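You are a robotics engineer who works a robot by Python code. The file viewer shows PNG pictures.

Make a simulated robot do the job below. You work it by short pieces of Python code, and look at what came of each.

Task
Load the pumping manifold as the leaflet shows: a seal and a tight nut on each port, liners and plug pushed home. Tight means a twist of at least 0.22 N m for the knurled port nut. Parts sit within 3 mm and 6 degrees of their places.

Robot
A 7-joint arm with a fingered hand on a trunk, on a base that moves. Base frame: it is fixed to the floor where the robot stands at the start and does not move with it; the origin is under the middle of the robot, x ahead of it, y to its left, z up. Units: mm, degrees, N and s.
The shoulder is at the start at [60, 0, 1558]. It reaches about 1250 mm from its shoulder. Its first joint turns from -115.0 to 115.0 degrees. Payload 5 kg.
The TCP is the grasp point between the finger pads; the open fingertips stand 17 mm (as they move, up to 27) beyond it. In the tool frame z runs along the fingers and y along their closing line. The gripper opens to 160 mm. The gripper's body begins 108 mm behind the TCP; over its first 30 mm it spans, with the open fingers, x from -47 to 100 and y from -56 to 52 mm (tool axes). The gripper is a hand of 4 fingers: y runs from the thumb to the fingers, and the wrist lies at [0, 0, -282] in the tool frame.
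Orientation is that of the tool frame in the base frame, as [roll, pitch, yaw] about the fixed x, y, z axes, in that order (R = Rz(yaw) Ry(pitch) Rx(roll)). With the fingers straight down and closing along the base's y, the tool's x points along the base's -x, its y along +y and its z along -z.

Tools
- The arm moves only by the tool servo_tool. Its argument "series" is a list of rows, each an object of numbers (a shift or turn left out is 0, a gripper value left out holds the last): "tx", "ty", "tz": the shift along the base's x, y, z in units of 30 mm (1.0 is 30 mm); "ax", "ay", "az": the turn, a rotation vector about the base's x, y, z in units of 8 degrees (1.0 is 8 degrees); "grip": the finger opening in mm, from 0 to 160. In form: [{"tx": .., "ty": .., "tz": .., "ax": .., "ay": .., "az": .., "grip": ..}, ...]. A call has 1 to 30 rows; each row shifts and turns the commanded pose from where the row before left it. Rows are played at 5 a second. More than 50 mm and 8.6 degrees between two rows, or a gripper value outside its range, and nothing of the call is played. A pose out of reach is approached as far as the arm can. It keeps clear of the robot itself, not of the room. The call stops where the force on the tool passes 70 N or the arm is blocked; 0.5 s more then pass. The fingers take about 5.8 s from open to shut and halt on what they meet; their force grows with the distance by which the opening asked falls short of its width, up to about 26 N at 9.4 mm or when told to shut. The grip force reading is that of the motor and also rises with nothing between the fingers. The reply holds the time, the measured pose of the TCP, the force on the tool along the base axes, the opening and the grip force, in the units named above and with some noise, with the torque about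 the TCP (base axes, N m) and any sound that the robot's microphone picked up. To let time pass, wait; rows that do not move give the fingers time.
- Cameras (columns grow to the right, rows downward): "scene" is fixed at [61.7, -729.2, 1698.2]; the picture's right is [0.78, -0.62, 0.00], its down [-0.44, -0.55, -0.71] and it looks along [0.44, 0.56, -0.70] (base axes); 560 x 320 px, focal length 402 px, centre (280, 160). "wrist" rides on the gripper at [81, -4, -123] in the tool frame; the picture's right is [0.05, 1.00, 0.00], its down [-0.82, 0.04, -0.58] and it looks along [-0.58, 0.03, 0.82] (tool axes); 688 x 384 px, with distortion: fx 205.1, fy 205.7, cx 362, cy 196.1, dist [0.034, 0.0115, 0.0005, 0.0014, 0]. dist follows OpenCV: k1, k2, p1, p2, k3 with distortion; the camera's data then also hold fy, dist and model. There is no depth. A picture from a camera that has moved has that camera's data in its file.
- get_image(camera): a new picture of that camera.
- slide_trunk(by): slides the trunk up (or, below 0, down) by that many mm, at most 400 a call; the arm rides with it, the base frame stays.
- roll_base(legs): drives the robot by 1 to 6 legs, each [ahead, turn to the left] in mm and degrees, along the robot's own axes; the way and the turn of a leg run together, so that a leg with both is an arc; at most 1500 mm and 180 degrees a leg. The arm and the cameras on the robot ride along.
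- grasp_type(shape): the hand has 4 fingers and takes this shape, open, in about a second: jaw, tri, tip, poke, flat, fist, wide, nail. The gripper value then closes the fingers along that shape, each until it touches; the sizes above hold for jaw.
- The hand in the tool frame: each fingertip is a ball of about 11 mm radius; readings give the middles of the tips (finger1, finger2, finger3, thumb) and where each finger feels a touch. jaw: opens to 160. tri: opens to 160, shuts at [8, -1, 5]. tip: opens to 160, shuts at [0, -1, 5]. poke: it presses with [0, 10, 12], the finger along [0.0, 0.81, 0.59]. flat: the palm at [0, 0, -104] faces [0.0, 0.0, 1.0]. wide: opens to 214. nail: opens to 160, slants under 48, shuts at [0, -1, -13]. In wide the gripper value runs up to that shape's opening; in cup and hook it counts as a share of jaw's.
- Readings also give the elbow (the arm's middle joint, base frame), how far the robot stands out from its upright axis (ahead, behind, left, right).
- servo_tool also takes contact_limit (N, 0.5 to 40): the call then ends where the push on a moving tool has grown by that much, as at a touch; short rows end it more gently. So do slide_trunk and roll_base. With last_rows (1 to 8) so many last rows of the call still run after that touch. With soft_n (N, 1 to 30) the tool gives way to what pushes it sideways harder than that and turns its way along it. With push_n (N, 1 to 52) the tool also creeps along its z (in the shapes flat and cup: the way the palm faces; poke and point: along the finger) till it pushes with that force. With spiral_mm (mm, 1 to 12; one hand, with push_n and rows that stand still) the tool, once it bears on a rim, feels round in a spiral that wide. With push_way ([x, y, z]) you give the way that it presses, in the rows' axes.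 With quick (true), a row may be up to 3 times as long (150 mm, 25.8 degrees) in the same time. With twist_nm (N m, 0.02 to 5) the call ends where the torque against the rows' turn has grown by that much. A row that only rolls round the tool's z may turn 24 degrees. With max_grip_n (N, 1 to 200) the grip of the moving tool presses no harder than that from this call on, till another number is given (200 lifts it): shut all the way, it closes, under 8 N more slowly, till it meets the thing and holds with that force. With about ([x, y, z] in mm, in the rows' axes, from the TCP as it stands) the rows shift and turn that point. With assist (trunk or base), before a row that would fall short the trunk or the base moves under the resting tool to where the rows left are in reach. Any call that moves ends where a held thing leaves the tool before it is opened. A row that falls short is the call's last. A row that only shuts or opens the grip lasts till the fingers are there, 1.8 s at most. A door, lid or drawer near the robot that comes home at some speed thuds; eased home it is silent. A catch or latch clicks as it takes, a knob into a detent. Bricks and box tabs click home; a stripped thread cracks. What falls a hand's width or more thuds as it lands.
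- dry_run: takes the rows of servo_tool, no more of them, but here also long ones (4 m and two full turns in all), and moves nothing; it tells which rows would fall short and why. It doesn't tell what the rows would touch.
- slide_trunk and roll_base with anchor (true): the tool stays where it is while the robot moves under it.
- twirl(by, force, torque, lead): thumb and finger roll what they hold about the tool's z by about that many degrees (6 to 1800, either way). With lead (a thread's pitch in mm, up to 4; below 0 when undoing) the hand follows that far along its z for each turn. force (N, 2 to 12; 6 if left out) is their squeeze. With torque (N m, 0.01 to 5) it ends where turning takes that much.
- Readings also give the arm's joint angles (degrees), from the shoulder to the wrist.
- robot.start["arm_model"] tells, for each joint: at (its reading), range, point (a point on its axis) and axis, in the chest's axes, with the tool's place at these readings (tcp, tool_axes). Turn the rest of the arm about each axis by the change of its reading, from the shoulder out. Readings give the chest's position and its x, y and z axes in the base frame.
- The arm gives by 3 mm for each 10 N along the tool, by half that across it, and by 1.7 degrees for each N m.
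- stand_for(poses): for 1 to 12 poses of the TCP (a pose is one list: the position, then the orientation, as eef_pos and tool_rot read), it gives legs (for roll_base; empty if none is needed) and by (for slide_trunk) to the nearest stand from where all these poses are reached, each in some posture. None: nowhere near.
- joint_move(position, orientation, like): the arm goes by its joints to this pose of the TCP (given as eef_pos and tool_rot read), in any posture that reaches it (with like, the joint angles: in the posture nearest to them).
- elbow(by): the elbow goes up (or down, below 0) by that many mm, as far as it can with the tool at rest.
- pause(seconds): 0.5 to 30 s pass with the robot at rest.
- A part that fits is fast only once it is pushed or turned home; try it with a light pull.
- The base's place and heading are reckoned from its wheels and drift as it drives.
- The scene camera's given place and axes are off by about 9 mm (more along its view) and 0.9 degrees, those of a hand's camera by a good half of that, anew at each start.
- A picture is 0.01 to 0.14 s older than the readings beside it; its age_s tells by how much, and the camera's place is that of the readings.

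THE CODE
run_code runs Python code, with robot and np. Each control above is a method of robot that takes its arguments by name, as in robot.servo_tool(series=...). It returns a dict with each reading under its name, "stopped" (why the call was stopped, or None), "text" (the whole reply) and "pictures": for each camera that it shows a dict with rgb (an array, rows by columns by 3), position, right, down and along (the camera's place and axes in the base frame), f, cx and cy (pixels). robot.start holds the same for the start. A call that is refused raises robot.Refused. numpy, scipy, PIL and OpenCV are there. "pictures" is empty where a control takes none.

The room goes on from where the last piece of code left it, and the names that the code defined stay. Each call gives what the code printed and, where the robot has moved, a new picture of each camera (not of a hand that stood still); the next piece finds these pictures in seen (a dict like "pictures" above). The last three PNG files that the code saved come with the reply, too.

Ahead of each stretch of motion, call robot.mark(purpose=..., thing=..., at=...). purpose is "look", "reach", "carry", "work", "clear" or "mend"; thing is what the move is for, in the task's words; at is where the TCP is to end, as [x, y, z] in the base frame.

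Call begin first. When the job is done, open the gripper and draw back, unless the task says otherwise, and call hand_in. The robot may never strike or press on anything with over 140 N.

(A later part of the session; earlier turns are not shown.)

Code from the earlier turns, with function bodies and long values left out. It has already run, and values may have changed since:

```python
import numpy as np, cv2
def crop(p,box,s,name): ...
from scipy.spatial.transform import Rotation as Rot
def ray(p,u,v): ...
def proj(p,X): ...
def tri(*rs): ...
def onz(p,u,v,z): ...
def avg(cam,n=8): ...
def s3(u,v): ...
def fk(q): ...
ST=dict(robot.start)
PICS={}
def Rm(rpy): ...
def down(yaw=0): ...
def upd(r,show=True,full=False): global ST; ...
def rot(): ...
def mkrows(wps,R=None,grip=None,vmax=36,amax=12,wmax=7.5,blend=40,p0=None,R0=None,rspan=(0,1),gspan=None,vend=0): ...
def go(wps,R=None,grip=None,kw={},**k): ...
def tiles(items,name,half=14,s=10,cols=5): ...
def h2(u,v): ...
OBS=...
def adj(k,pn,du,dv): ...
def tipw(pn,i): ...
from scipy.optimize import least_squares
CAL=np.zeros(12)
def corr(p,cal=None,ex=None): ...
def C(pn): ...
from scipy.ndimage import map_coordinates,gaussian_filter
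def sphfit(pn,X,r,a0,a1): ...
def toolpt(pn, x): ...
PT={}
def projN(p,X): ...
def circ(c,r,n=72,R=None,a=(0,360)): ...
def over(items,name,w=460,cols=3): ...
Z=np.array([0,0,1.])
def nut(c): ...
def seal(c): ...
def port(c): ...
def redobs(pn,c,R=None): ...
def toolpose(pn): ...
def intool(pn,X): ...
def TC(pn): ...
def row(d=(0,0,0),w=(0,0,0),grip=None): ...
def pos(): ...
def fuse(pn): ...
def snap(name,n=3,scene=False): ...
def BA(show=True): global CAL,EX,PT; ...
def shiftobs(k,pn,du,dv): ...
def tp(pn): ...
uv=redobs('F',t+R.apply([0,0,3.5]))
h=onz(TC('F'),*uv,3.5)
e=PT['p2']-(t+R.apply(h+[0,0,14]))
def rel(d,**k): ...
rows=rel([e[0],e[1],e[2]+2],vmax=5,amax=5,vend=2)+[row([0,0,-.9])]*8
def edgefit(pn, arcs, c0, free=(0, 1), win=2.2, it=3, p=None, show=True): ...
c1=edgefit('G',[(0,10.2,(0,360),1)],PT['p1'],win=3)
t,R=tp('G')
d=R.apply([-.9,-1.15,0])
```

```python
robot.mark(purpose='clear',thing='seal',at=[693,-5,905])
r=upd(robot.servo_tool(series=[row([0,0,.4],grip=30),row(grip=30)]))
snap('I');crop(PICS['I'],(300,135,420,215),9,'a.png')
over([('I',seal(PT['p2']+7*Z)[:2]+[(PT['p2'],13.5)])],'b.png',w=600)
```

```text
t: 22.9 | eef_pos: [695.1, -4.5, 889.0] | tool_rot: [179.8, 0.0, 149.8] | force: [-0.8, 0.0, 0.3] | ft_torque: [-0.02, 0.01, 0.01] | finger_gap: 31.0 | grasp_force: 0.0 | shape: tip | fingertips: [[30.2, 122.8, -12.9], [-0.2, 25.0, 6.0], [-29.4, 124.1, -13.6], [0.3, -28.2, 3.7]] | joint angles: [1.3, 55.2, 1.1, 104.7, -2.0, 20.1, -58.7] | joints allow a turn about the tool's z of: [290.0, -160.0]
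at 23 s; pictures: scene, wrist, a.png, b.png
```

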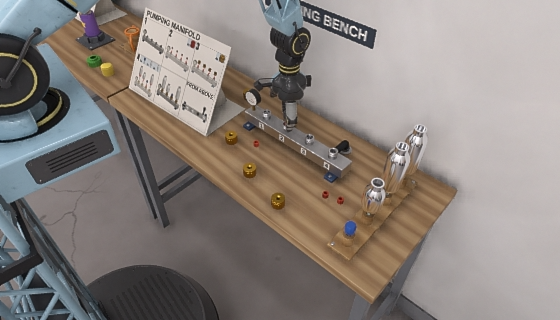

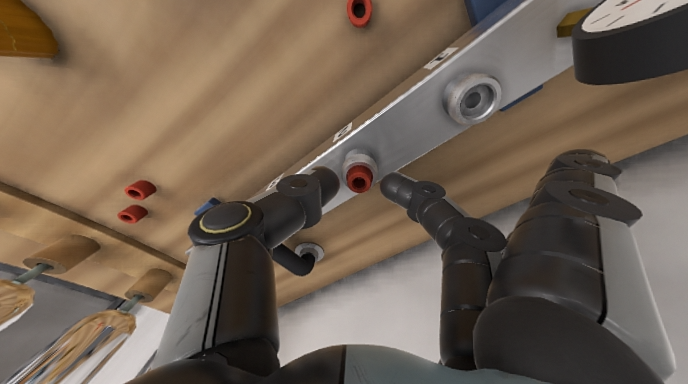

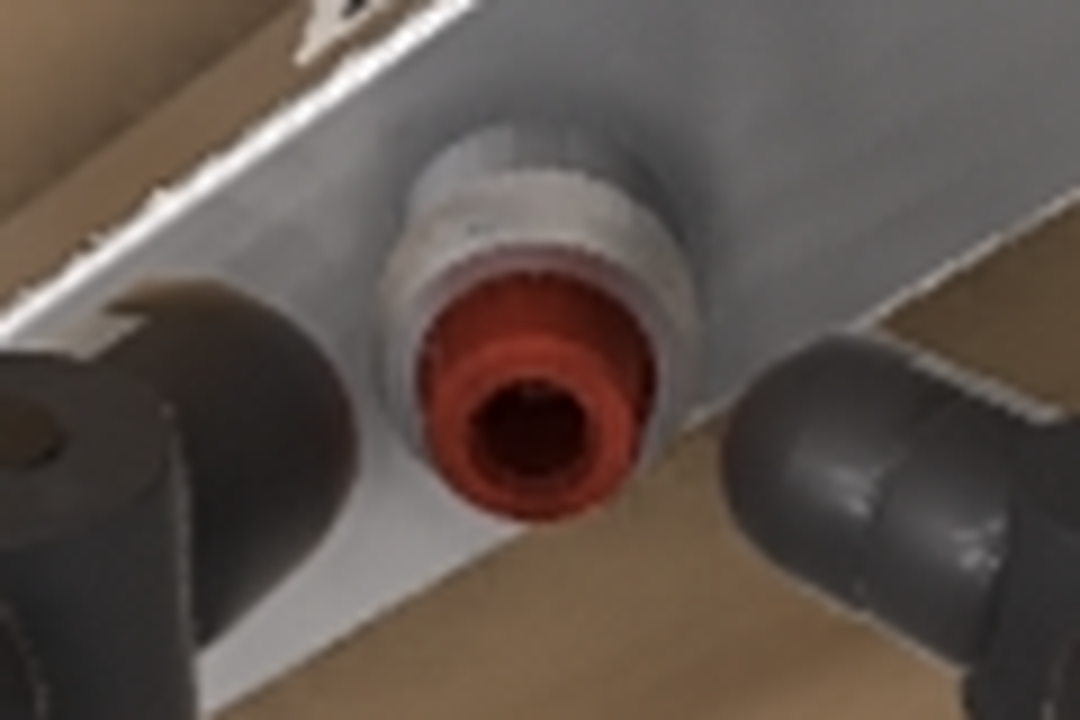

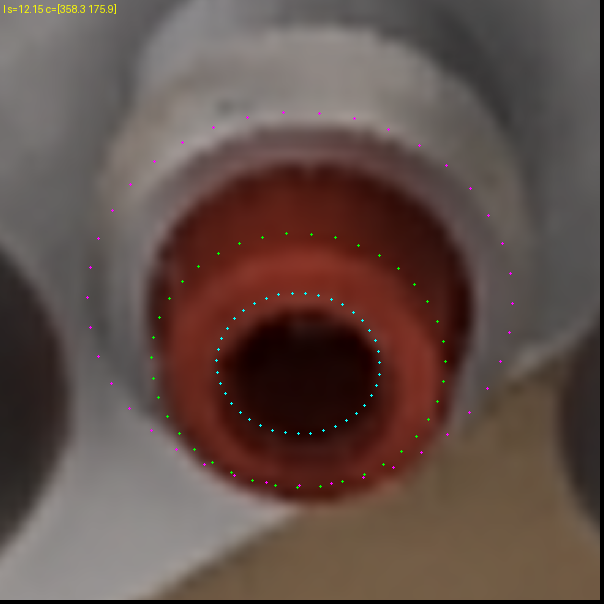

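```python
U=(PT['p1']-PT['p4']);U/=np.linalg.norm(U);N=np.array([U[1],-U[0],0]);print(U,N)
def onplane(p,uv,X,n):
    o,d=ray(p,*uv);return (o+d*((np.array(X)-o)@n)/(d@n)).round(1)
for uv,x in [((297,183),13),((226,216),15),((427,187),11),((482,233),12)]: print(onplane(TC('I'),uv,[x,0,0],np.array([1.,0,0])))
RG=Rot.from_matrix(np.array([U,Z,N]).T)
g=onplane(C('S0'),s3(751,296),PT['p1']-9*N,N);print(g,(g-PT['p1'])@U)
over([(pn,[(g,25,RG),(g+18*N,25,RG)]) for pn in('S0','F','G','W0')]+[('F',nut(onz(C('S0'),*s3(746,276),829))),('S0',nut(onz(C('S0'),*s3(746,276),829)))],'a.png')
a=onz(C('S0'),*s3(618,408),801);b=onz(C('S0'),*s3(738,327),801);n=np.cross(b-a,Z);print(a,b,onplane(C('S0'),s3(694,141),a,n),onz(C('A'),*h2(1238,160),801))
```

```text
[-1.52228116e-01  9.88345384e-01  5.15936076e-05] [0.98834538 0.15222812 0.        ]
[ 13.  -38.5 -17.5]
[ 15.  -60.8 -51.4]
[ 11.   42.3 -11.3]
[ 12.   57.6 -51.8]
[660.7 145.3 898.5] 63.65966263700546
[498.5 179.9 801. ] [686.2 213.2 801. ] [ 642.4  205.4 1066.2] [496.8 183.1 801. ]
at 23 s; pictures: a.png
```

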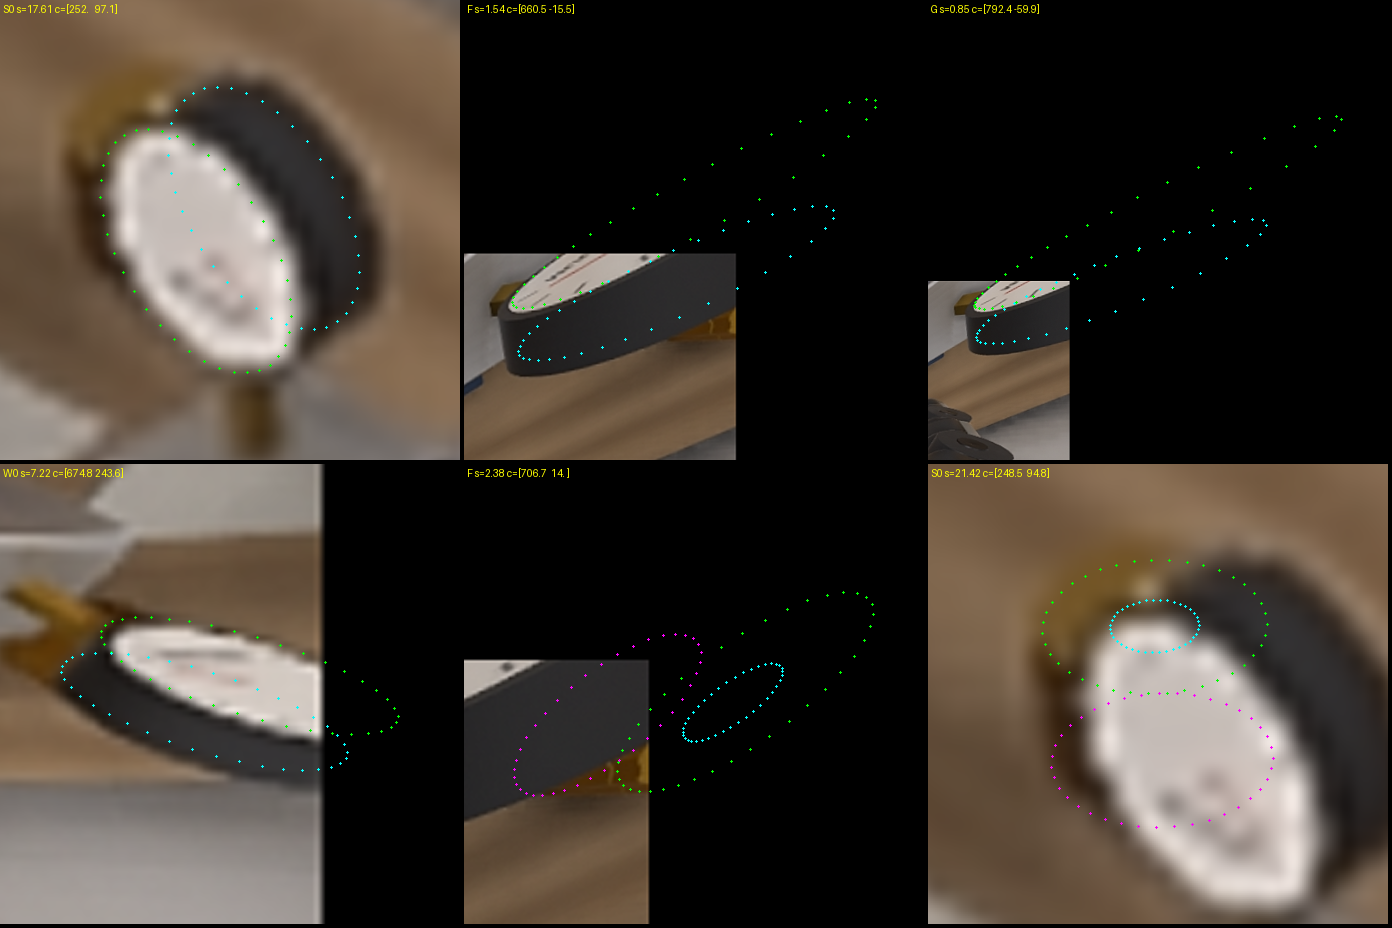

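```python
def go(wps,R=None,grip=None,kw={},settle=1,pre=[],**k):
    if pre: k['p0']=(pos() if k.get('p0') is None else np.array(k['p0']))+30*np.array([[r['tx'],r['ty'],r['tz']] for r in pre]).sum(0)
    rows=pre+mkrows(wps,R,grip,**k)+[row()]*settle
    for i in range(0,len(rows),30):
        r=upd(robot.servo_tool(series=rows[i:i+30],**kw))
        if r['stopped']: print('STOPPED',r['stopped']);break
    return r
s=PT['sealL'];p=pos()
robot.mark(purpose='reach',thing='seal',at=[s[0],s[1],819])
go([[p[0],p[1],950],[s[0],s[1],950],[s[0],s[1],838]],down(5),vmax=28,amax=9,blend=[30,25],rspan=(.15,.55))
snap('J');t,R=tp('J');uv=redobs('J',s);print(t,onz(TC('J'),*uv,t[2]-s[2]))
over([('J',seal(s),45)],'a.png')
```

```text
t: 26.3 | eef_pos: [602.4, 38.6, 836.4] | tool_rot: [-179.8, -0.1, -174.7] | force: [-0.1, -0.9, 0.2] | ft_torque: [-0.03, 0.02, 0.02] | finger_gap: 31.3 | grasp_force: 0.1 | shape: tip | fingertips: [[29.8, 124.1, -13.7], [-0.2, 25.0, 6.0], [-29.4, 124.1, -13.6], [0.3, -28.2, 3.7]] | joint angles: [-1.9, 57.5, 2.6, 115.4, -18.4, 7.5, -73.7] | joints allow a turn about the tool's z of: [330.0, -150.0]
J shift [0.14 1.72] size 0.993
[602.87340638  39.13890872 836.97090052] [-0.9  1.6 22.3]
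at 26 s; pictures: scene, wrist, a.png
```

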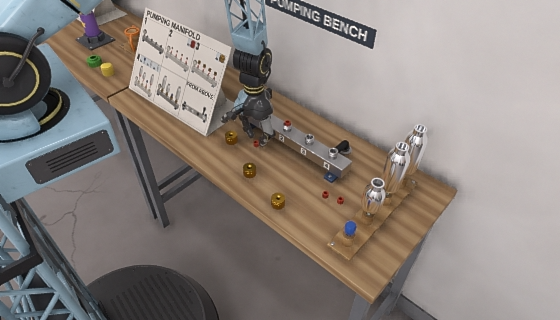

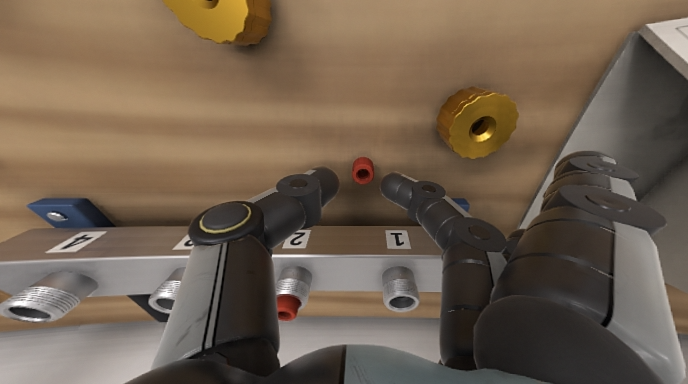

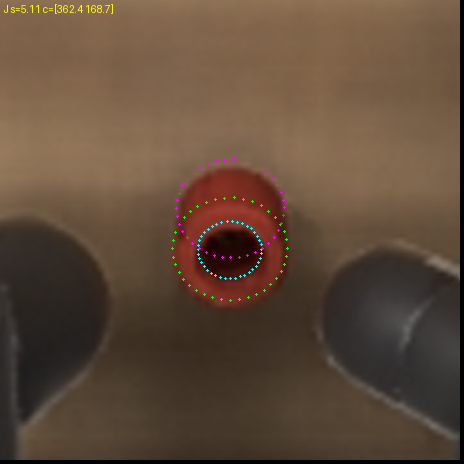

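```python
OBS['sealL']['J']=uv
for k in('p1','p4'):
    c=edgefit('J',[(0,10.0,(0,360),1)],PT[k],free=(1,2),win=3);OBS[k]['J']=tuple(proj(C('J'),c))
BA(False);print({k:PT[k].round(1) for k in('p1','p4','sealL')},CAL.round(2))
over([('J',port(PT['p1'])),('J',port(PT['p4'])),('J',nut(PT['nutA']))],'b.png')
def pickseal(k,pn,yaw):
    t,R=tp(pn);e=PT[k]-t
    rows=rel([e[0],e[1],e[2]+3.5+2.0],R=down(yaw),vmax=5,amax=5,vend=2)+[row([0,0,-.8])]*7
    r=upd(robot.servo_tool(series=rows,contact_limit=1.5))
    snap(pn+'2');t,R=tp(pn+'2');h=onz(TC(pn),*redobs(pn+'2',PT[k]),3.7);print('at top',t,h)
    assert abs(t[2]-818.5)<2.2 and np.abs(h[:2]).max()<4.5
    d=R.apply([h[0]-.2,h[1]+.2,0])
    r=upd(robot.servo_tool(series=[row(d,grip=11),row(grip=11),row(grip=11)],max_grip_n=5))
    assert 14<r['finger_gap']<19 and r['grasp_force']>3
pickseal('sealL','J',5)
p=pos();q=PT['p1']
robot.mark(purpose='carry',thing='seal',at=[q[0],q[1],888])
go([[p[0],p[1],955],[q[0],q[1],955],[q[0],q[1],912]],down(-47),vmax=26,amax=8,blend=[22,22],rspan=(.45,.85),settle=2)
snap('K');t,R=tp('K');print(t)
over([('K',[(q,13.5),(q,10.2),(q-7*Z,4.7)]+seal(t+R.apply([0,0,3.5])))],'a.png',w=700)
```

```text
J edge [679.33  83.71 873.08] n 51 rms 0.44 mean 0.78
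J edge [ 720.48 -182.46  872.84] n 47 rms 0.84 mean 0.66
{'p1': array([679.8,  84. , 872.9]), 'p4': array([ 720.7, -183.6,  873. ]), 'sealL': array([602.7,  40.6, 814.8])} [ 1.03  1.54 -0.4   0.24  0.02 -0.4  -0.69  5.08 -9.52 -1.16  1.08  0.29]
t: 28.6 | eef_pos: [600.8, 41.4, 818.7] | tool_rot: [180.0, 0.2, -175.2] | force: [-0.8, -0.1, 2.3] | ft_torque: [-0.05, 0.0, 0.01] | finger_gap: 28.6 | grasp_force: 0.1 | shape: tip | fingertips: [[29.8, 124.1, -13.7], [-0.1, 26.3, 7.1], [-29.4, 124.1, -13.6], [-0.4, -27.3, 3.9]] | touch: [-, -, -, [1.5, -31.0, 19.3]] | joint angles: [-2.4, 59.5, 2.2, 114.7, -18.4, 6.0, -73.1] | joints allow a turn about the tool's z of: [330.0, -150.0] | stopped in row 9: the force on the tool changed by as much as was asked; the commanded pose now lies on the row's line, as far along as the tool got
J2 shift [ 0.43 -0.19] size 1.011
at top [600.41753194  40.97550302 818.8104651 ] [-1.8 -0.3  3.7]
t: 29.7 | eef_pos: [604.5, 39.6, 818.9] | tool_rot: [-179.9, 0.2, -175.2] | force: [0.0, -0.3, 2.1] | mean force: [-0.05, -0.75, 2.23] | ft_torque: [-0.1, 0.01, 0.02] | finger_gap: 16.5 | grasp_force: 5.2 | shape: tip | fingertips: [[29.8, 118.4, -9.2], [0.4, 17.5, 6.2], [-30.0, 117.9, -9.0], [-0.8, -19.9, 3.7]] | touch: [-, [2.4, 7.9, 5.5], -, [0.9, -12.6, 7.5]] | joint angles: [-2.3, 59.6, 2.2, 114.3, -18.4, 6.3, -73.2] | joints allow a turn about the tool's z of: [330.0, -150.0]
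t: 34.5 | eef_pos: [680.1, 86.0, 910.4] | tool_rot: [179.9, -0.2, 133.1] | force: [0.7, -0.5, 0.1] | mean force: [-0.25, 0.33, -0.37] | ft_torque: [0.03, -0.03, 0.01] | finger_gap: 13.5 | grasp_force: 2.9 | shape: tip | fingertips: [[30.3, 108.7, -4.1], [0.4, 17.5, 6.2], [-29.6, 109.5, -3.1], [-0.8, -19.9, 3.7]] | touch: [-, [2.6, 7.5, 6.3], -, [-0.2, -8.9, 4.2]] | joint angles: [-8.9, 52.5, -1.4, 106.8, 3.6, 20.8, -38.4] | joints allow a turn about the tool's z of: [260.0, -190.0]
[679.69298096  85.87296795 910.64128046]
at 35 s; pictures: scene, wrist, b.png, a.png
```

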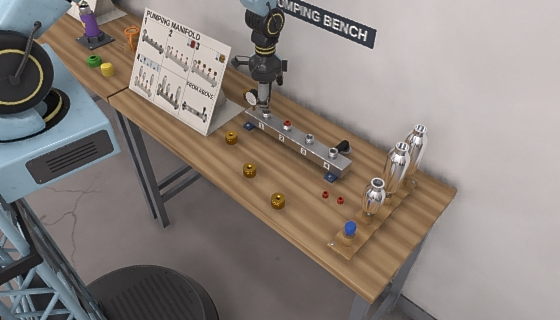

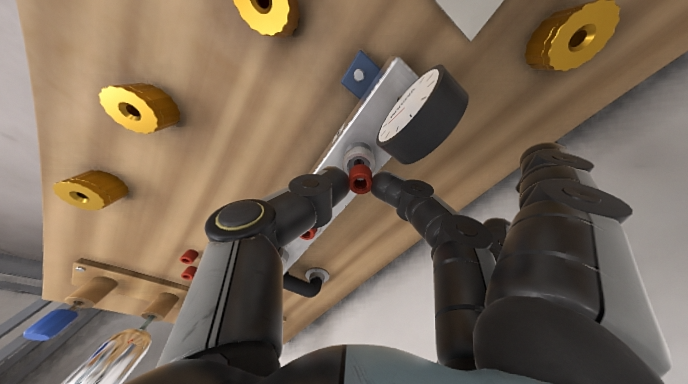

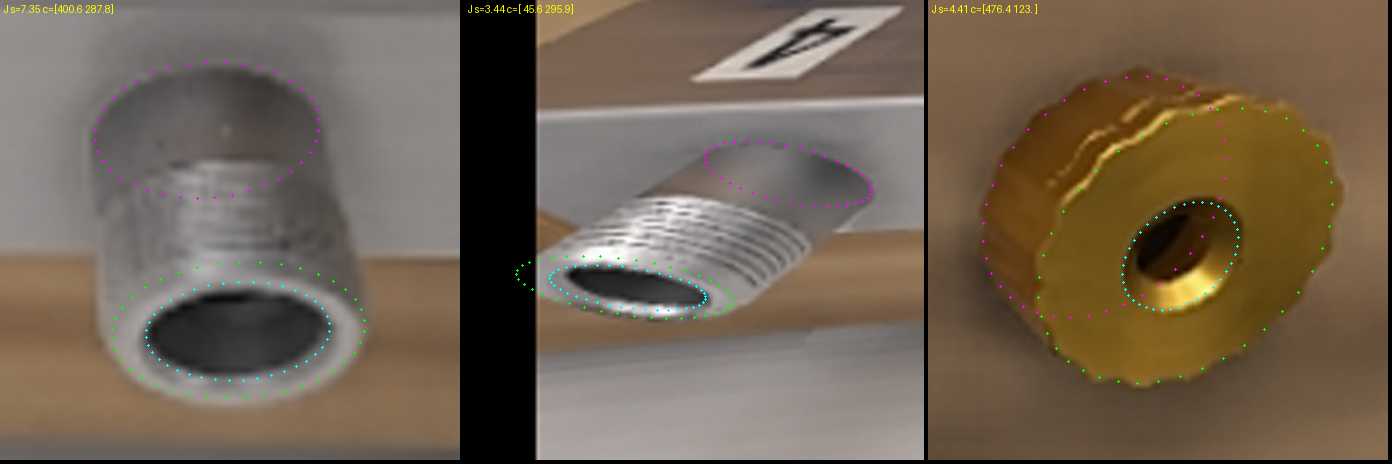

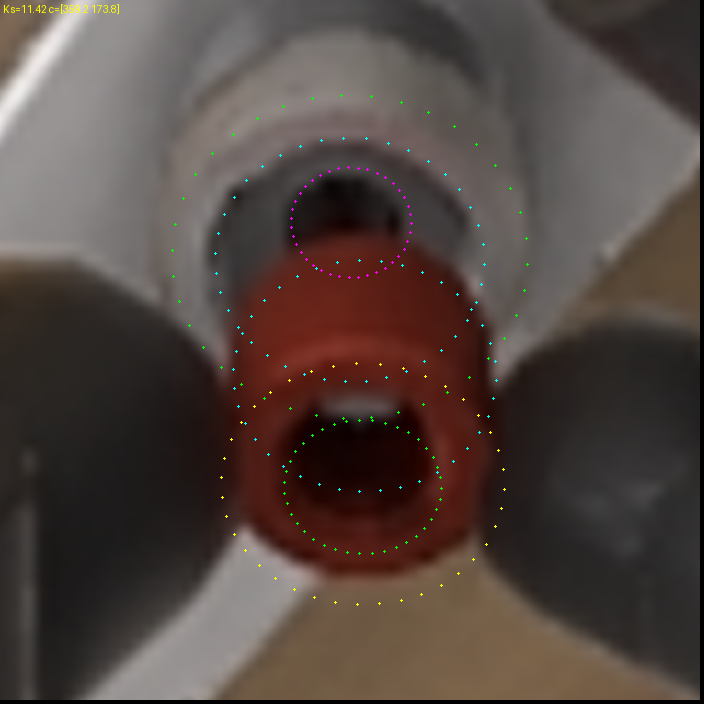

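```python
PT['nutD']=np.array([733,260,829.]);OBS['nutD']={}
def nutobs(pn,c):
    p=C(pn);U_=np.vstack([projN(p,circ(c,19.3)),projN(p,circ(c-28*Z,19.3))]);m=U_.mean(0);s=4;half=int((U_.max(0)-U_.min(0)).max()/2+14);w=2*half*s
    im=cv2.warpAffine(p['rgb'],np.array([[s,0,w/2-m[0]*s],[0,s,w/2-m[1]*s]]),(w,w),flags=cv2.INTER_CUBIC).astype(float)
    k=((im[...,2]/(im[...,0]+1)<.36)&(im[...,0]>25)).astype(np.uint8);k=cv2.morphologyEx(k,cv2.MORPH_OPEN,np.ones((7,7)))
    cs=max(cv2.findContours(k,cv2.RETR_EXTERNAL,cv2.CHAIN_APPROX_NONE)[0],key=cv2.contourArea)
    M=cv2.moments(cv2.convexHull(cs));M2=cv2.moments(cv2.convexHull(np.float32((U_-m)*s+w/2)))
    d=np.array([M['m10']/M['m00']-M2['m10']/M2['m00'],M['m01']/M['m00']-M2['m01']/M2['m00']])/s
    print(pn,'nut shift',d.round(2),'size',round((M['m00']/M2['m00'])**.5,3))
    return tuple(proj(p,c)+d)
PT['nutD']=onz(C('K'),*nutobs('K',PT['nutD']),829)
for k in('nutB','nutC','nutD'): OBS[k]['K']=nutobs('K',PT[k])
OBS['nutA']['J']=nutobs('J',PT['nutA'])
OBS['p4'].pop('J')
shiftobs('p1','K',-.55,.35)
BA()
over([('K',nut(PT[k])) for k in('nutA','nutB','nutC','nutD')],'b.png',cols=4,w=350)
def placeseal(k,pn):
    t,R=tp(pn);h=onz(TC(pn),*redobs(pn,t+R.apply([0,0,3.5])),3.5);e=PT[k]-(t+R.apply(h+[0,0,14]));print('held',h,'err',e.round(1))
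    rows=rel([e[0],e[1],e[2]+2],vmax=5,amax=5,vend=2)+[row([0,0,-.9])]*8
    r=upd(robot.servo_tool(series=rows,contact_limit=1.8,max_grip_n=5));print(len(rows),pos())
    snap(pn+'2');print(tp(pn+'2')[0]);crop(PICS[pn+'2'],(300,135,420,215),9,'a.png')
placeseal('p1','K')
```

```text
K nut shift [ 3.82 -0.57] size 1.018
K nut shift [7.18 1.01] size 0.909
K nut shift [ 1.95 -0.54] size 0.98
K nut shift [0.12 0.01] size 1.009
J nut shift [ 0.42 -0.68] size 1.009
sealN [ 525.4 -333.8  814.6] {}
sealM [ 628.9 -254.2  814.6] {}
sealR [ 646.7 -296.4  814.6] {}
nutC [ 505.6 -190.6  827.7] {'B': [0.1, -0.6], 'K': [0.7, 0.2]}
nutB [514.3 -44.8 827.2] {'A': [0.3, 0.7], 'B': [-0.1, 0.7], 'K': [-1.1, -0.4]}
nutA [552.8 108.9 827.5] {}
screw [ 529.2 -385.7  809.6] {}
foot4 [ 686.  -214.1  813.4] {}
foot1 [633.4 127.1 813.4] {}
p4 [ 721.  -183.9  872.6] {}
p2 [693.6  -5.5 872.5] {}
p1 [679.9  83.7 872.5] {}
corner [ 504.9 -550.6  793.5] {'W0': [-0.0, 0.6], 'Bs': [-0.6, 0.4]}
plug [ 561.5 -405.3  884. ] {}
tall1 [ 738.4 -382.3 1027.9] {}
tall2 [ 827.3 -368.9 1027.9] {}
mfc [ 704.4 -240.1  848.2] {}
p3 [707.3 -94.7 872.5] {}
sealL [602.7  40.4 814.7] {}
nutD [735.6 264.9 827.5] {}
cal [ 1.12  1.86 -0.42  0.36 -0.03 -0.35 -1.09  4.03 -9.89 -1.22  1.1   0.36]
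{'A': [0.3, 0.1, 0.2, 0.1, -0.0, -0.0], 'B': [0.0, 0.4, 0.3, -0.1, -0.1, 0.2], 'C': [0.0, 0.2, -0.1, -0.0, 0.0, -0.0], 'W0': [0.3, -0.1, 0.0, 0.0, 0.0, -0.1], 'D': [-0.2, -0.6, -0.1, 0.0, -0.0, 0.0], 'F': [0.2, -0.2, 1.1, -0.1, 0.0, -0.1], 'G': [-0.2, 0.4, -0.2, -0.0, -0.0, 0.0], 'J': [-0.1, -0.4, -0.3, 0.0, -0.0, 0.0], 'K': [0.0, 0.2, -1.6, 0.1, 0.1, -0.1]}
K shift [-0.51 -2.86] size 1.005
held [ 2.4 -0.5  3.5] err [  2.8  -4.5 -21.9]
t: 36.4 | eef_pos: [682.3, 81.2, 891.1] | tool_rot: [179.9, -0.2, 133.1] | force: [0.4, -0.1, 0.2] | ft_torque: [0.02, -0.02, 0.01] | finger_gap: 13.0 | grasp_force: 2.5 | shape: tip | fingertips: [[29.6, 110.6, -4.0], [0.4, 17.5, 6.2], [-30.6, 109.6, -4.3], [-0.8, -19.9, 3.7]] | touch: [-, [1.6, 8.0, 5.4], -, [0.1, -9.0, 4.2]] | joint angles: [-8.3, 54.5, -1.2, 105.9, 3.4, 19.7, -38.7] | joints allow a turn about the tool's z of: [260.0, -190.0] | stopped in row 7: the force on the tool changed by as much as was asked; the commanded pose now lies on the row's line, as far along as the tool got
13 [681.86381735  80.93253291 891.63569017]
[681.59891814  81.17965259 891.57869339]
at 36 s; pictures: scene, wrist, b.png, a.png
```

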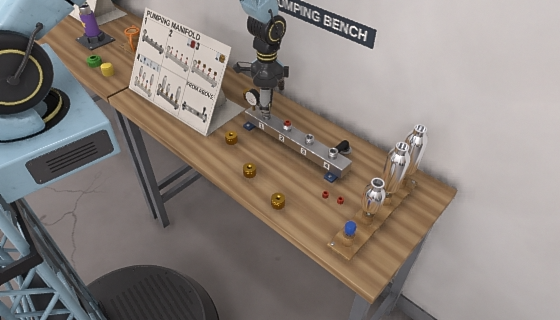

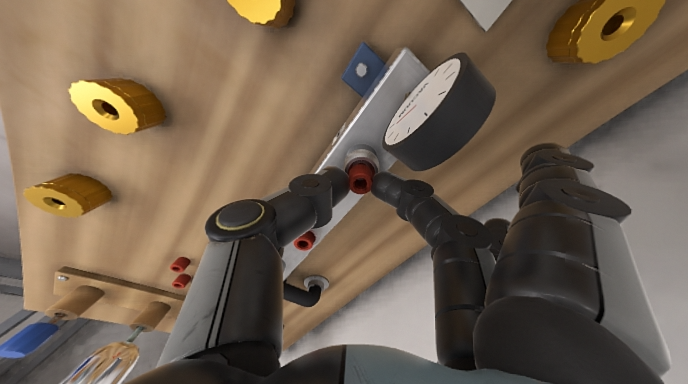

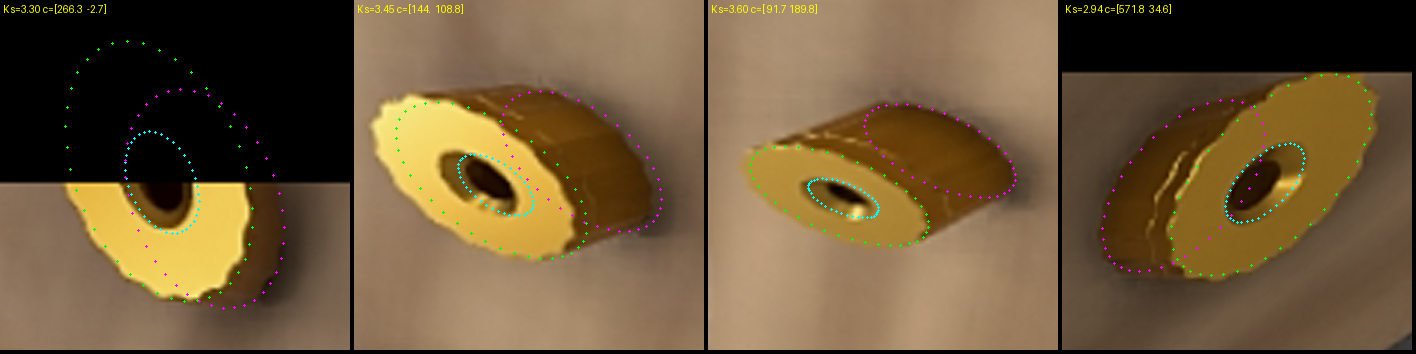

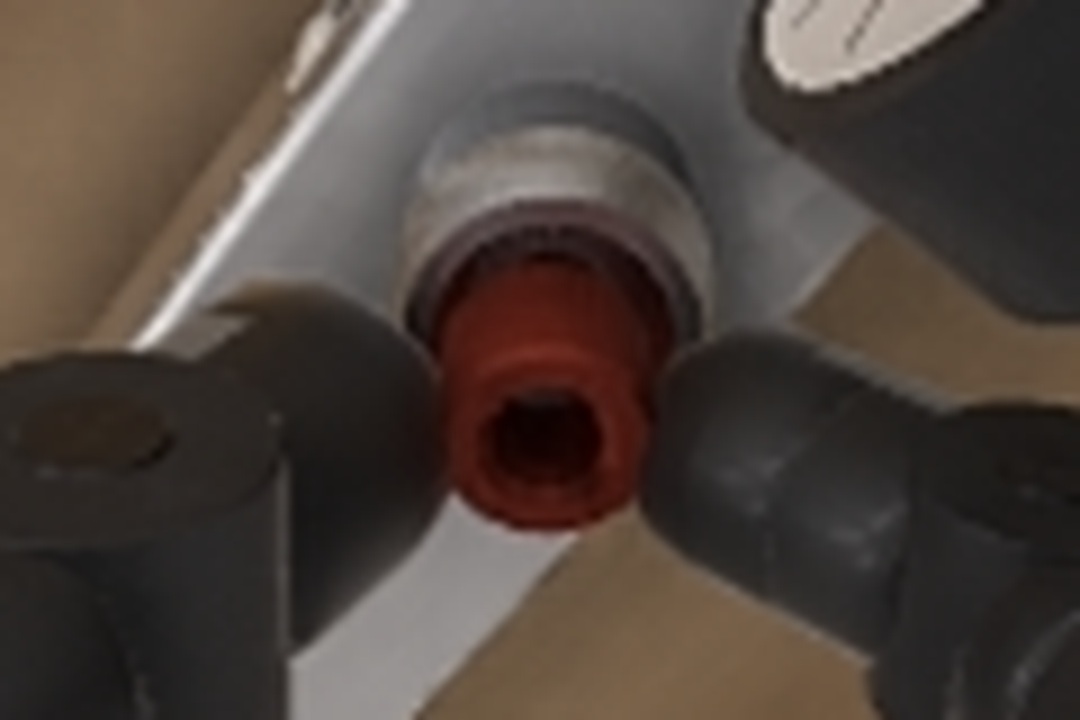

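```python
OBS['nutB']['K']=(144.0+(484-354-175)/3.45+.3,108.8+(183-175)/3.45);OBS['nutC']['K']=tuple(proj(C('K'),PT['nutC'])+[-.8,0])
BA()
d=rot().apply([.8,1.3,0])
r=upd(robot.servo_tool(series=[row(d),row()]+[row([0,0,-.8])]*7,contact_limit=2));print(pos())
snap('K3');crop(PICS['K3'],(300,135,420,215),9,'a.png');print(tp('K3')[0])
```

```text
sealN [ 525.6 -333.8  814.7] {}
sealM [ 629.2 -254.   814.8] {}
sealR [ 647.1 -296.3  814.7] {}
nutC [ 505.9 -190.6  827.7] {}
nutB [513.4 -45.6 827.6] {}
nutA [552.6 108.7 827.7] {}
screw [ 529.5 -385.7  809.8] {}
foot4 [ 686.2 -213.9  813.6] {}
foot1 [633.1 127.  813.6] {}
p4 [ 721.  -183.5  872.9] {}
p2 [693.5  -5.4 872.9] {}
p1 [679.7  83.7 872.9] {}
corner [ 505.5 -550.5  793.6] {'W0': [-0.0, 0.7], 'Bs': [-0.6, 0.4]}
plug [ 561.8 -405.2  884.2] {}
tall1 [ 738.3 -382.  1028.3] {}
tall2 [ 827.3 -368.5 1028.3] {}
mfc [ 704.5 -239.8  848.5] {}
p3 [707.3 -94.4 872.9] {}
sealL [602.7  40.4 814.8] {}
nutD [735.3 263.2 827.7] {}
cal [ 1.1   1.53 -0.38  0.24 -0.01 -0.4  -1.01  4.7  -9.74 -1.18  1.1   0.27]
{'A': [0.4, 0.0, 0.0, 0.1, -0.0, -0.1], 'B': [-0.1, 0.5, 0.1, -0.0, -0.0, 0.1], 'C': [0.1, 0.3, -0.0, -0.0, 0.0, -0.0], 'W0': [0.3, -0.2, 0.0, 0.0, 0.0, -0.1], 'D': [-0.1, -0.4, -0.0, 0.0, -0.0, 0.0], 'F': [0.2, -0.2, 0.9, -0.0, 0.1, -0.1], 'G': [-0.0, 0.4, -0.2, -0.0, -0.0, 0.0], 'J': [-0.2, -0.4, -0.5, 0.0, -0.0, 0.0], 'K': [0.1, -0.1, -0.4, 0.0, 0.0, -0.0]}
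t: 37.8 | eef_pos: [681.8, 83.0, 890.5] | tool_rot: [179.9, -0.2, 133.1] | force: [-0.4, 0.2, 1.5] | ft_torque: [0.03, 0.02, -0.01] | finger_gap: 13.0 | grasp_force: 3.0 | shape: tip | fingertips: [[29.6, 110.6, -4.0], [0.4, 17.5, 6.2], [-30.6, 109.6, -4.3], [-0.8, -19.9, 3.7]] | touch: [-, [2.1, 7.8, 6.2], -, [-0.5, -9.2, 3.6]] | joint angles: [-8.4, 54.7, -1.2, 105.7, 3.4, 19.7, -38.6] | joints allow a turn about the tool's z of: [260.0, -190.0] | stopped in row 4: the force on the tool changed by as much as was asked; the commanded pose now lies on the row's line, as far along as the tool got
[681.98594123  82.36996027 890.49105387]
[681.70194653  82.8343778  891.05953202]
at 38 s; pictures: scene, wrist, a.png
```

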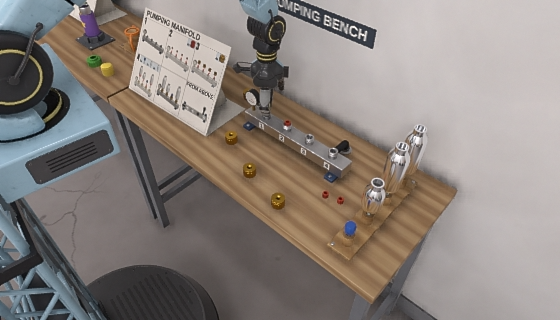

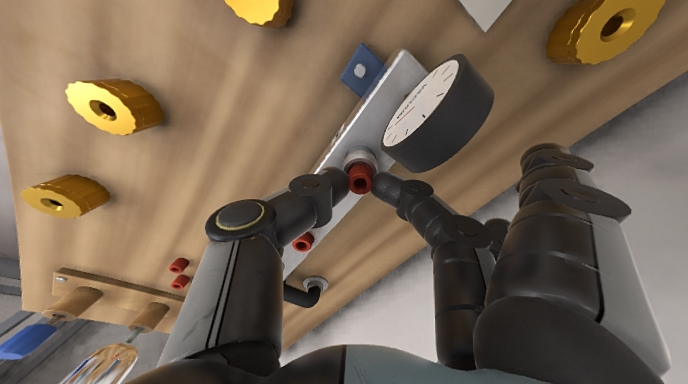

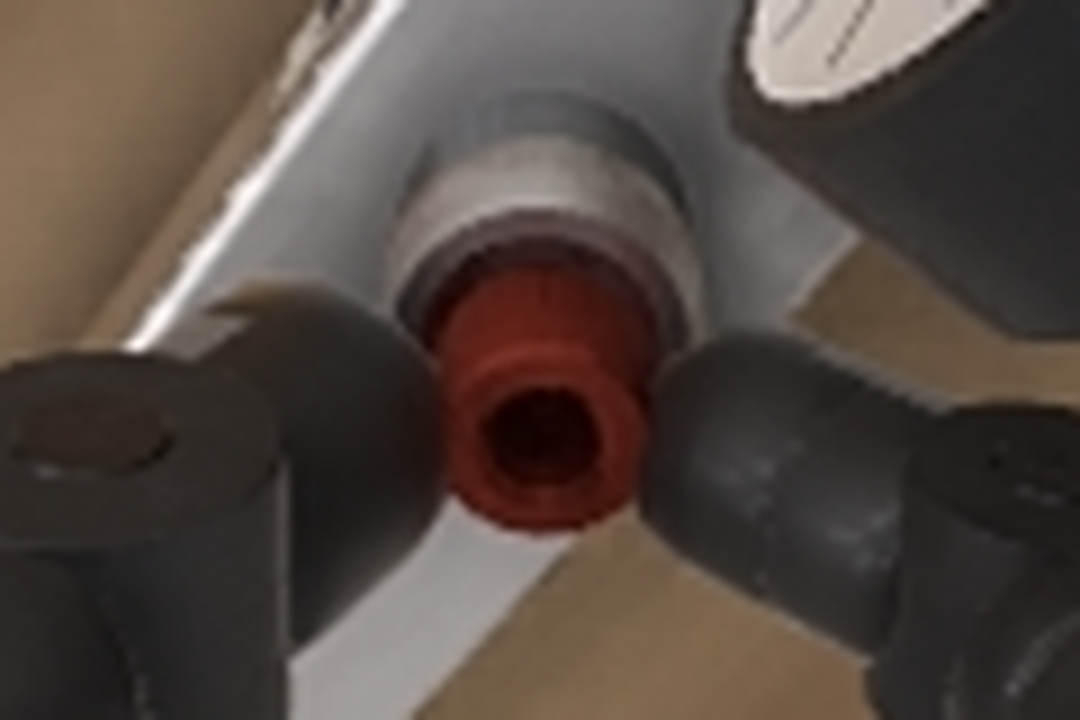

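```python
d=rot().apply([.7,.25,-.3])
r=upd(robot.servo_tool(series=[row(d),row()]+[row([0,0,-.8])]*6,contact_limit=2.2));print(pos())
snap('K4');crop(PICS['K4'],(300,135,420,215),9,'a.png');print(tp('K4')[0])
```

```text
t: 39.7 | eef_pos: [683.2, 81.6, 889.3] | tool_rot: [179.9, -0.2, 133.1] | force: [-0.7, -0.6, 1.1] | ft_torque: [-0.05, 0.0, 0.04] | finger_gap: 14.6 | grasp_force: 4.4 | shape: tip | fingertips: [[29.5, 108.6, -2.5], [0.4, 17.5, 6.2], [-30.8, 107.8, -2.0], [-0.8, -19.9, 3.7]] | touch: [-, [2.5, 8.2, 6.0], -, [-0.6, -8.9, 3.9]] | joint angles: [-8.4, 54.7, -1.2, 105.8, 3.4, 19.6, -38.6] | joints allow a turn about the tool's z of: [260.0, -190.0] | stopped in row 7: the force on the tool changed by as much as was asked; the commanded pose now lies on the row's line, as far along as the tool got
[682.17269485  81.73110752 889.80688667]
[681.7260715   82.31345153 889.61385288]
at 40 s; pictures: scene, wrist, a.png
```

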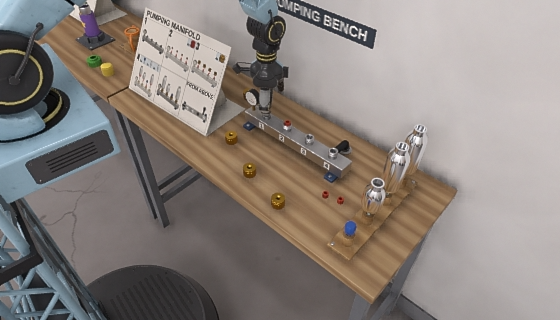

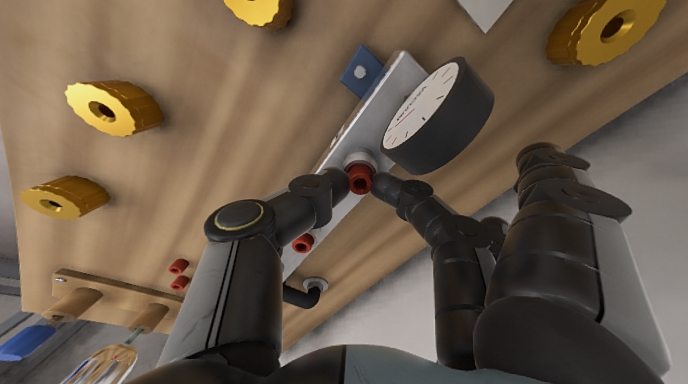

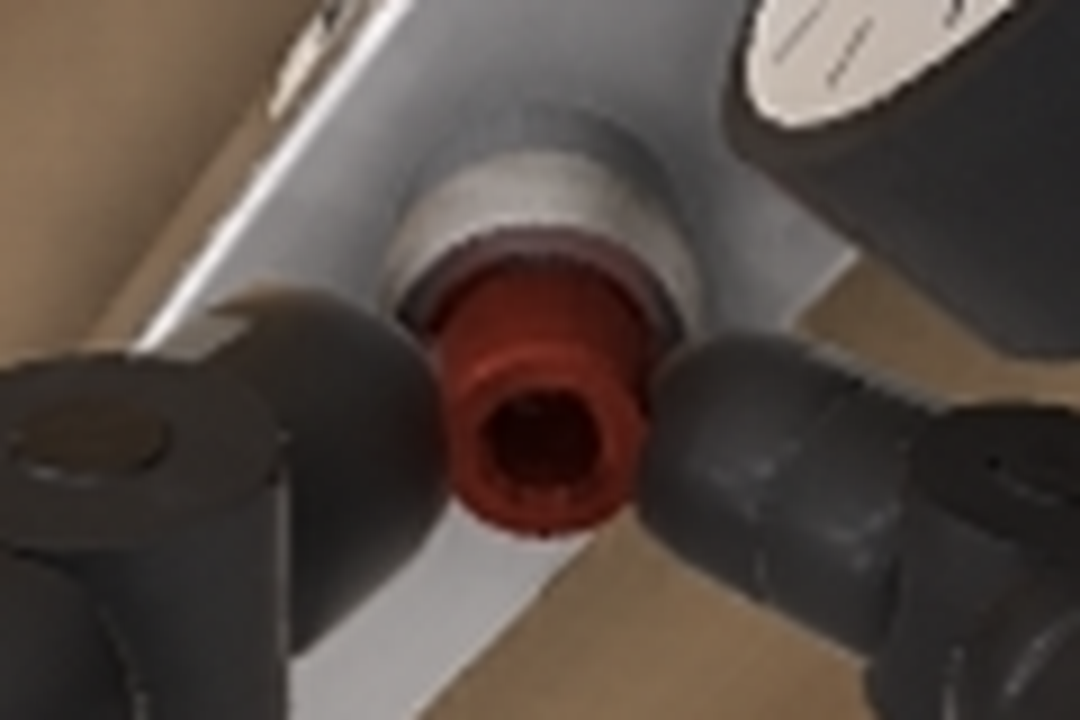

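```python
def relpose(a,b,Xs):
    pa=C(a);ga=cv2.cvtColor(PICS[a]['rgb'],cv2.COLOR_RGB2GRAY);gb=cv2.cvtColor(PICS[b]['rgb'],cv2.COLOR_RGB2GRAY)
    u=np.float32(projN(pa,Xs));v0=np.float32(projN(C(b),Xs));v=[]
    for q,q0 in zip(u,v0):
        T=cv2.resize(cv2.getRectSubPix(ga,(21,21),tuple(map(float,q))),None,fx=8,fy=8,interpolation=cv2.INTER_CUBIC)
        I=cv2.resize(cv2.getRectSubPix(gb,(31,31),tuple(map(float,q0))),None,fx=8,fy=8,interpolation=cv2.INTER_CUBIC)
        m=cv2.matchTemplate(I,T,cv2.TM_CCOEFF_NORMED);l=cv2.minMaxLoc(m)[3];v.append(q0+(np.array(l)-40)/8)
    s=least_squares(lambda d:(projN(pa,np.array(Xs)-d)-v).ravel(),np.zeros(3),loss='soft_l1',f_scale=.3)
    print(a,b,s.x.round(2),'tool',tp(a)[1].inv().apply(s.x).round(2),s.fun.std().round(2));return s.x
Xs=[PT['nutB'],PT['nutC'],PT['nutD'],PT['foot1'],g-12*U-5*Z]
for b in('K3','K4'): relpose('K2',b,Xs)
Xs=[PT['p1'],PT['sealM'],PT['sealR'],PT['sealL'],g+9*N-30*Z]
for b in('H','I'): relpose('G',b,Xs)
```

```text
K2 K3 [ 0.4   1.1  -1.13] tool [0.53 1.04 1.13] 0.1
K2 K4 [-0.17  1.73 -2.1 ] tool [1.37 1.06 2.1 ] 0.06
G H [ 0.96 -0.98 -2.49] tool [-1.32 -0.37  2.49] 0.35
G I [ 0.79 -0.87 -2.  ] tool [-1.12 -0.36  2.  ] 0.11
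at 40 s; pictures: none, as the robot has not moved
```

```python
p=pos()
robot.mark(purpose='clear',thing='seal',at=[p[0],p[1],905])
r=upd(robot.servo_tool(series=[row([0,0,.4],grip=28),row(grip=28)]))
snap('K5');crop(PICS['K5'],(300,135,420,215),7,'a.png')
s=PT['sealM'];p=pos()
robot.mark(purpose='reach',thing='seal',at=[s[0],s[1],819])
go([[p[0],p[1],930],[s[0],s[1],930],[s[0],s[1],838]],down(-5),vmax=38,amax=9,blend=[25,45],rspan=(.3,.75),settle=2)
snap('L');t,R=tp('L');OBS['sealM']['L']=redobs('L',s);BA(False);print(t,tp('L')[0],PT['sealM'])
over([('L',seal(PT['sealM']),45),('L',port(PT['p4']))],'b.png')
```

```text
t: 41.4 | eef_pos: [683.3, 81.7, 889.2] | tool_rot: [179.9, -0.2, 133.1] | force: [-0.4, 0.3, -0.7] | ft_torque: [0.0, -0.04, 0.0] | finger_gap: 27.8 | grasp_force: 0.0 | shape: tip | fingertips: [[30.0, 125.6, -15.1], [0.1, 23.8, 6.2], [-29.8, 124.1, -14.8], [0.7, -27.0, 3.8]] | joint angles: [-8.4, 54.7, -1.2, 105.8, 3.4, 19.5, -38.6] | joints allow a turn about the tool's z of: [260.0, -190.0]
t: 45.4 | eef_pos: [628.0, -254.2, 837.8] | tool_rot: [180.0, 0.1, 175.0] | force: [0.6, 0.0, 0.5] | mean force: [0.02, -0.35, -0.2] | ft_torque: [-0.02, 0.01, 0.0] | finger_gap: 28.1 | grasp_force: 0.1 | shape: tip | fingertips: [[29.5, 124.2, -15.3], [0.1, 23.8, 6.2], [-29.6, 124.7, -14.7], [0.7, -27.0, 3.8]] | joint angles: [30.4, 60.3, 7.7, 104.0, -22.8, 17.1, -89.6] | joints allow a turn about the tool's z of: [340.0, -120.0]
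L shift [-0.44 -0.33] size 0.992
[ 628.26645541 -254.50246504  838.19411691] [ 628.42621966 -254.26069343  838.27702427] [ 629.09745108 -254.07455639  814.74953345]
at 45 s; pictures: scene, wrist, a.png, b.png
```

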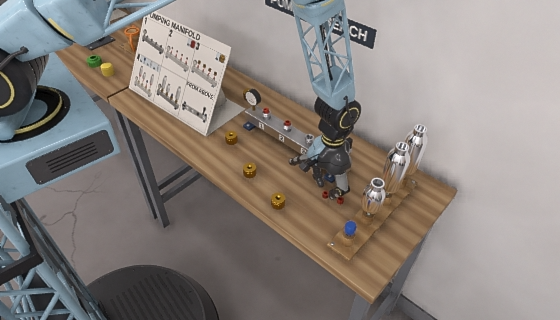

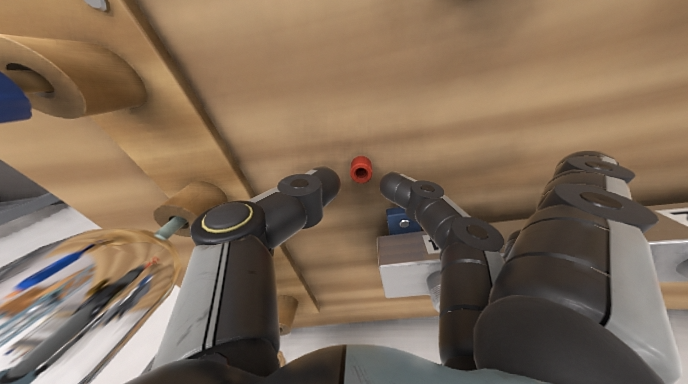

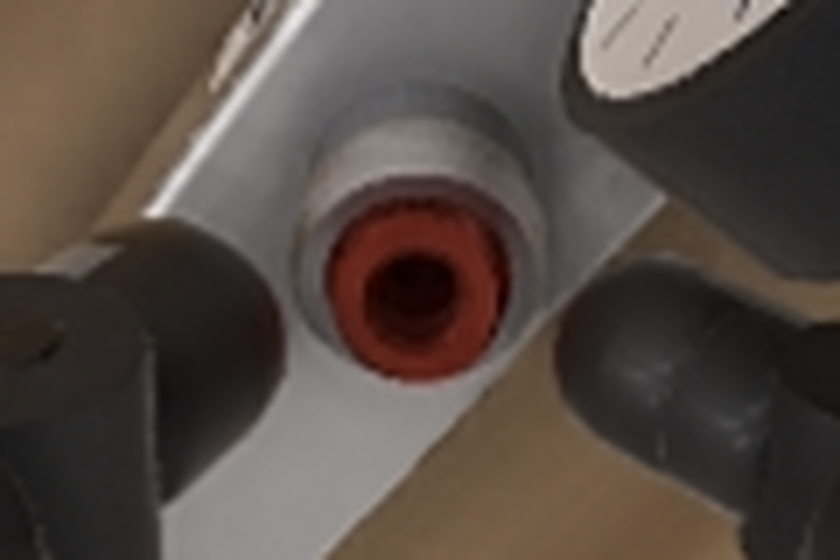

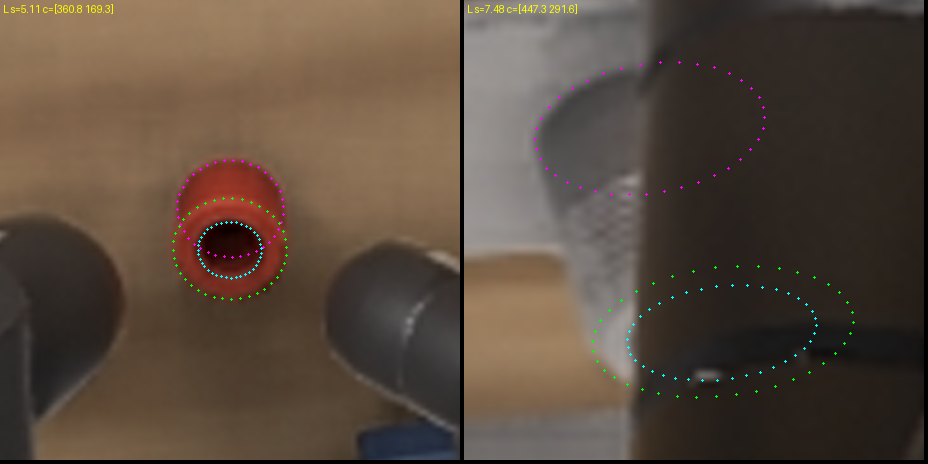

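```python
PICS['Ls']=dict(avg('scene',10),st=dict(ST))
def sp(k): return seal(PT[k]+7*Z)[:2]+[(PT[k],13.5)]
over([('Ls',sp('p1'),12),('Ls',sp('p2'),12),('K5',sp('p1'),24),('I',sp('p2'),24),('J',sp('p2')),('K4',sp('p2'))],'a.png')
crop(PICS['Ls'],(255,100,300,135),24,'b.png')
```

```text
at 45 s; pictures: a.png, b.png
```

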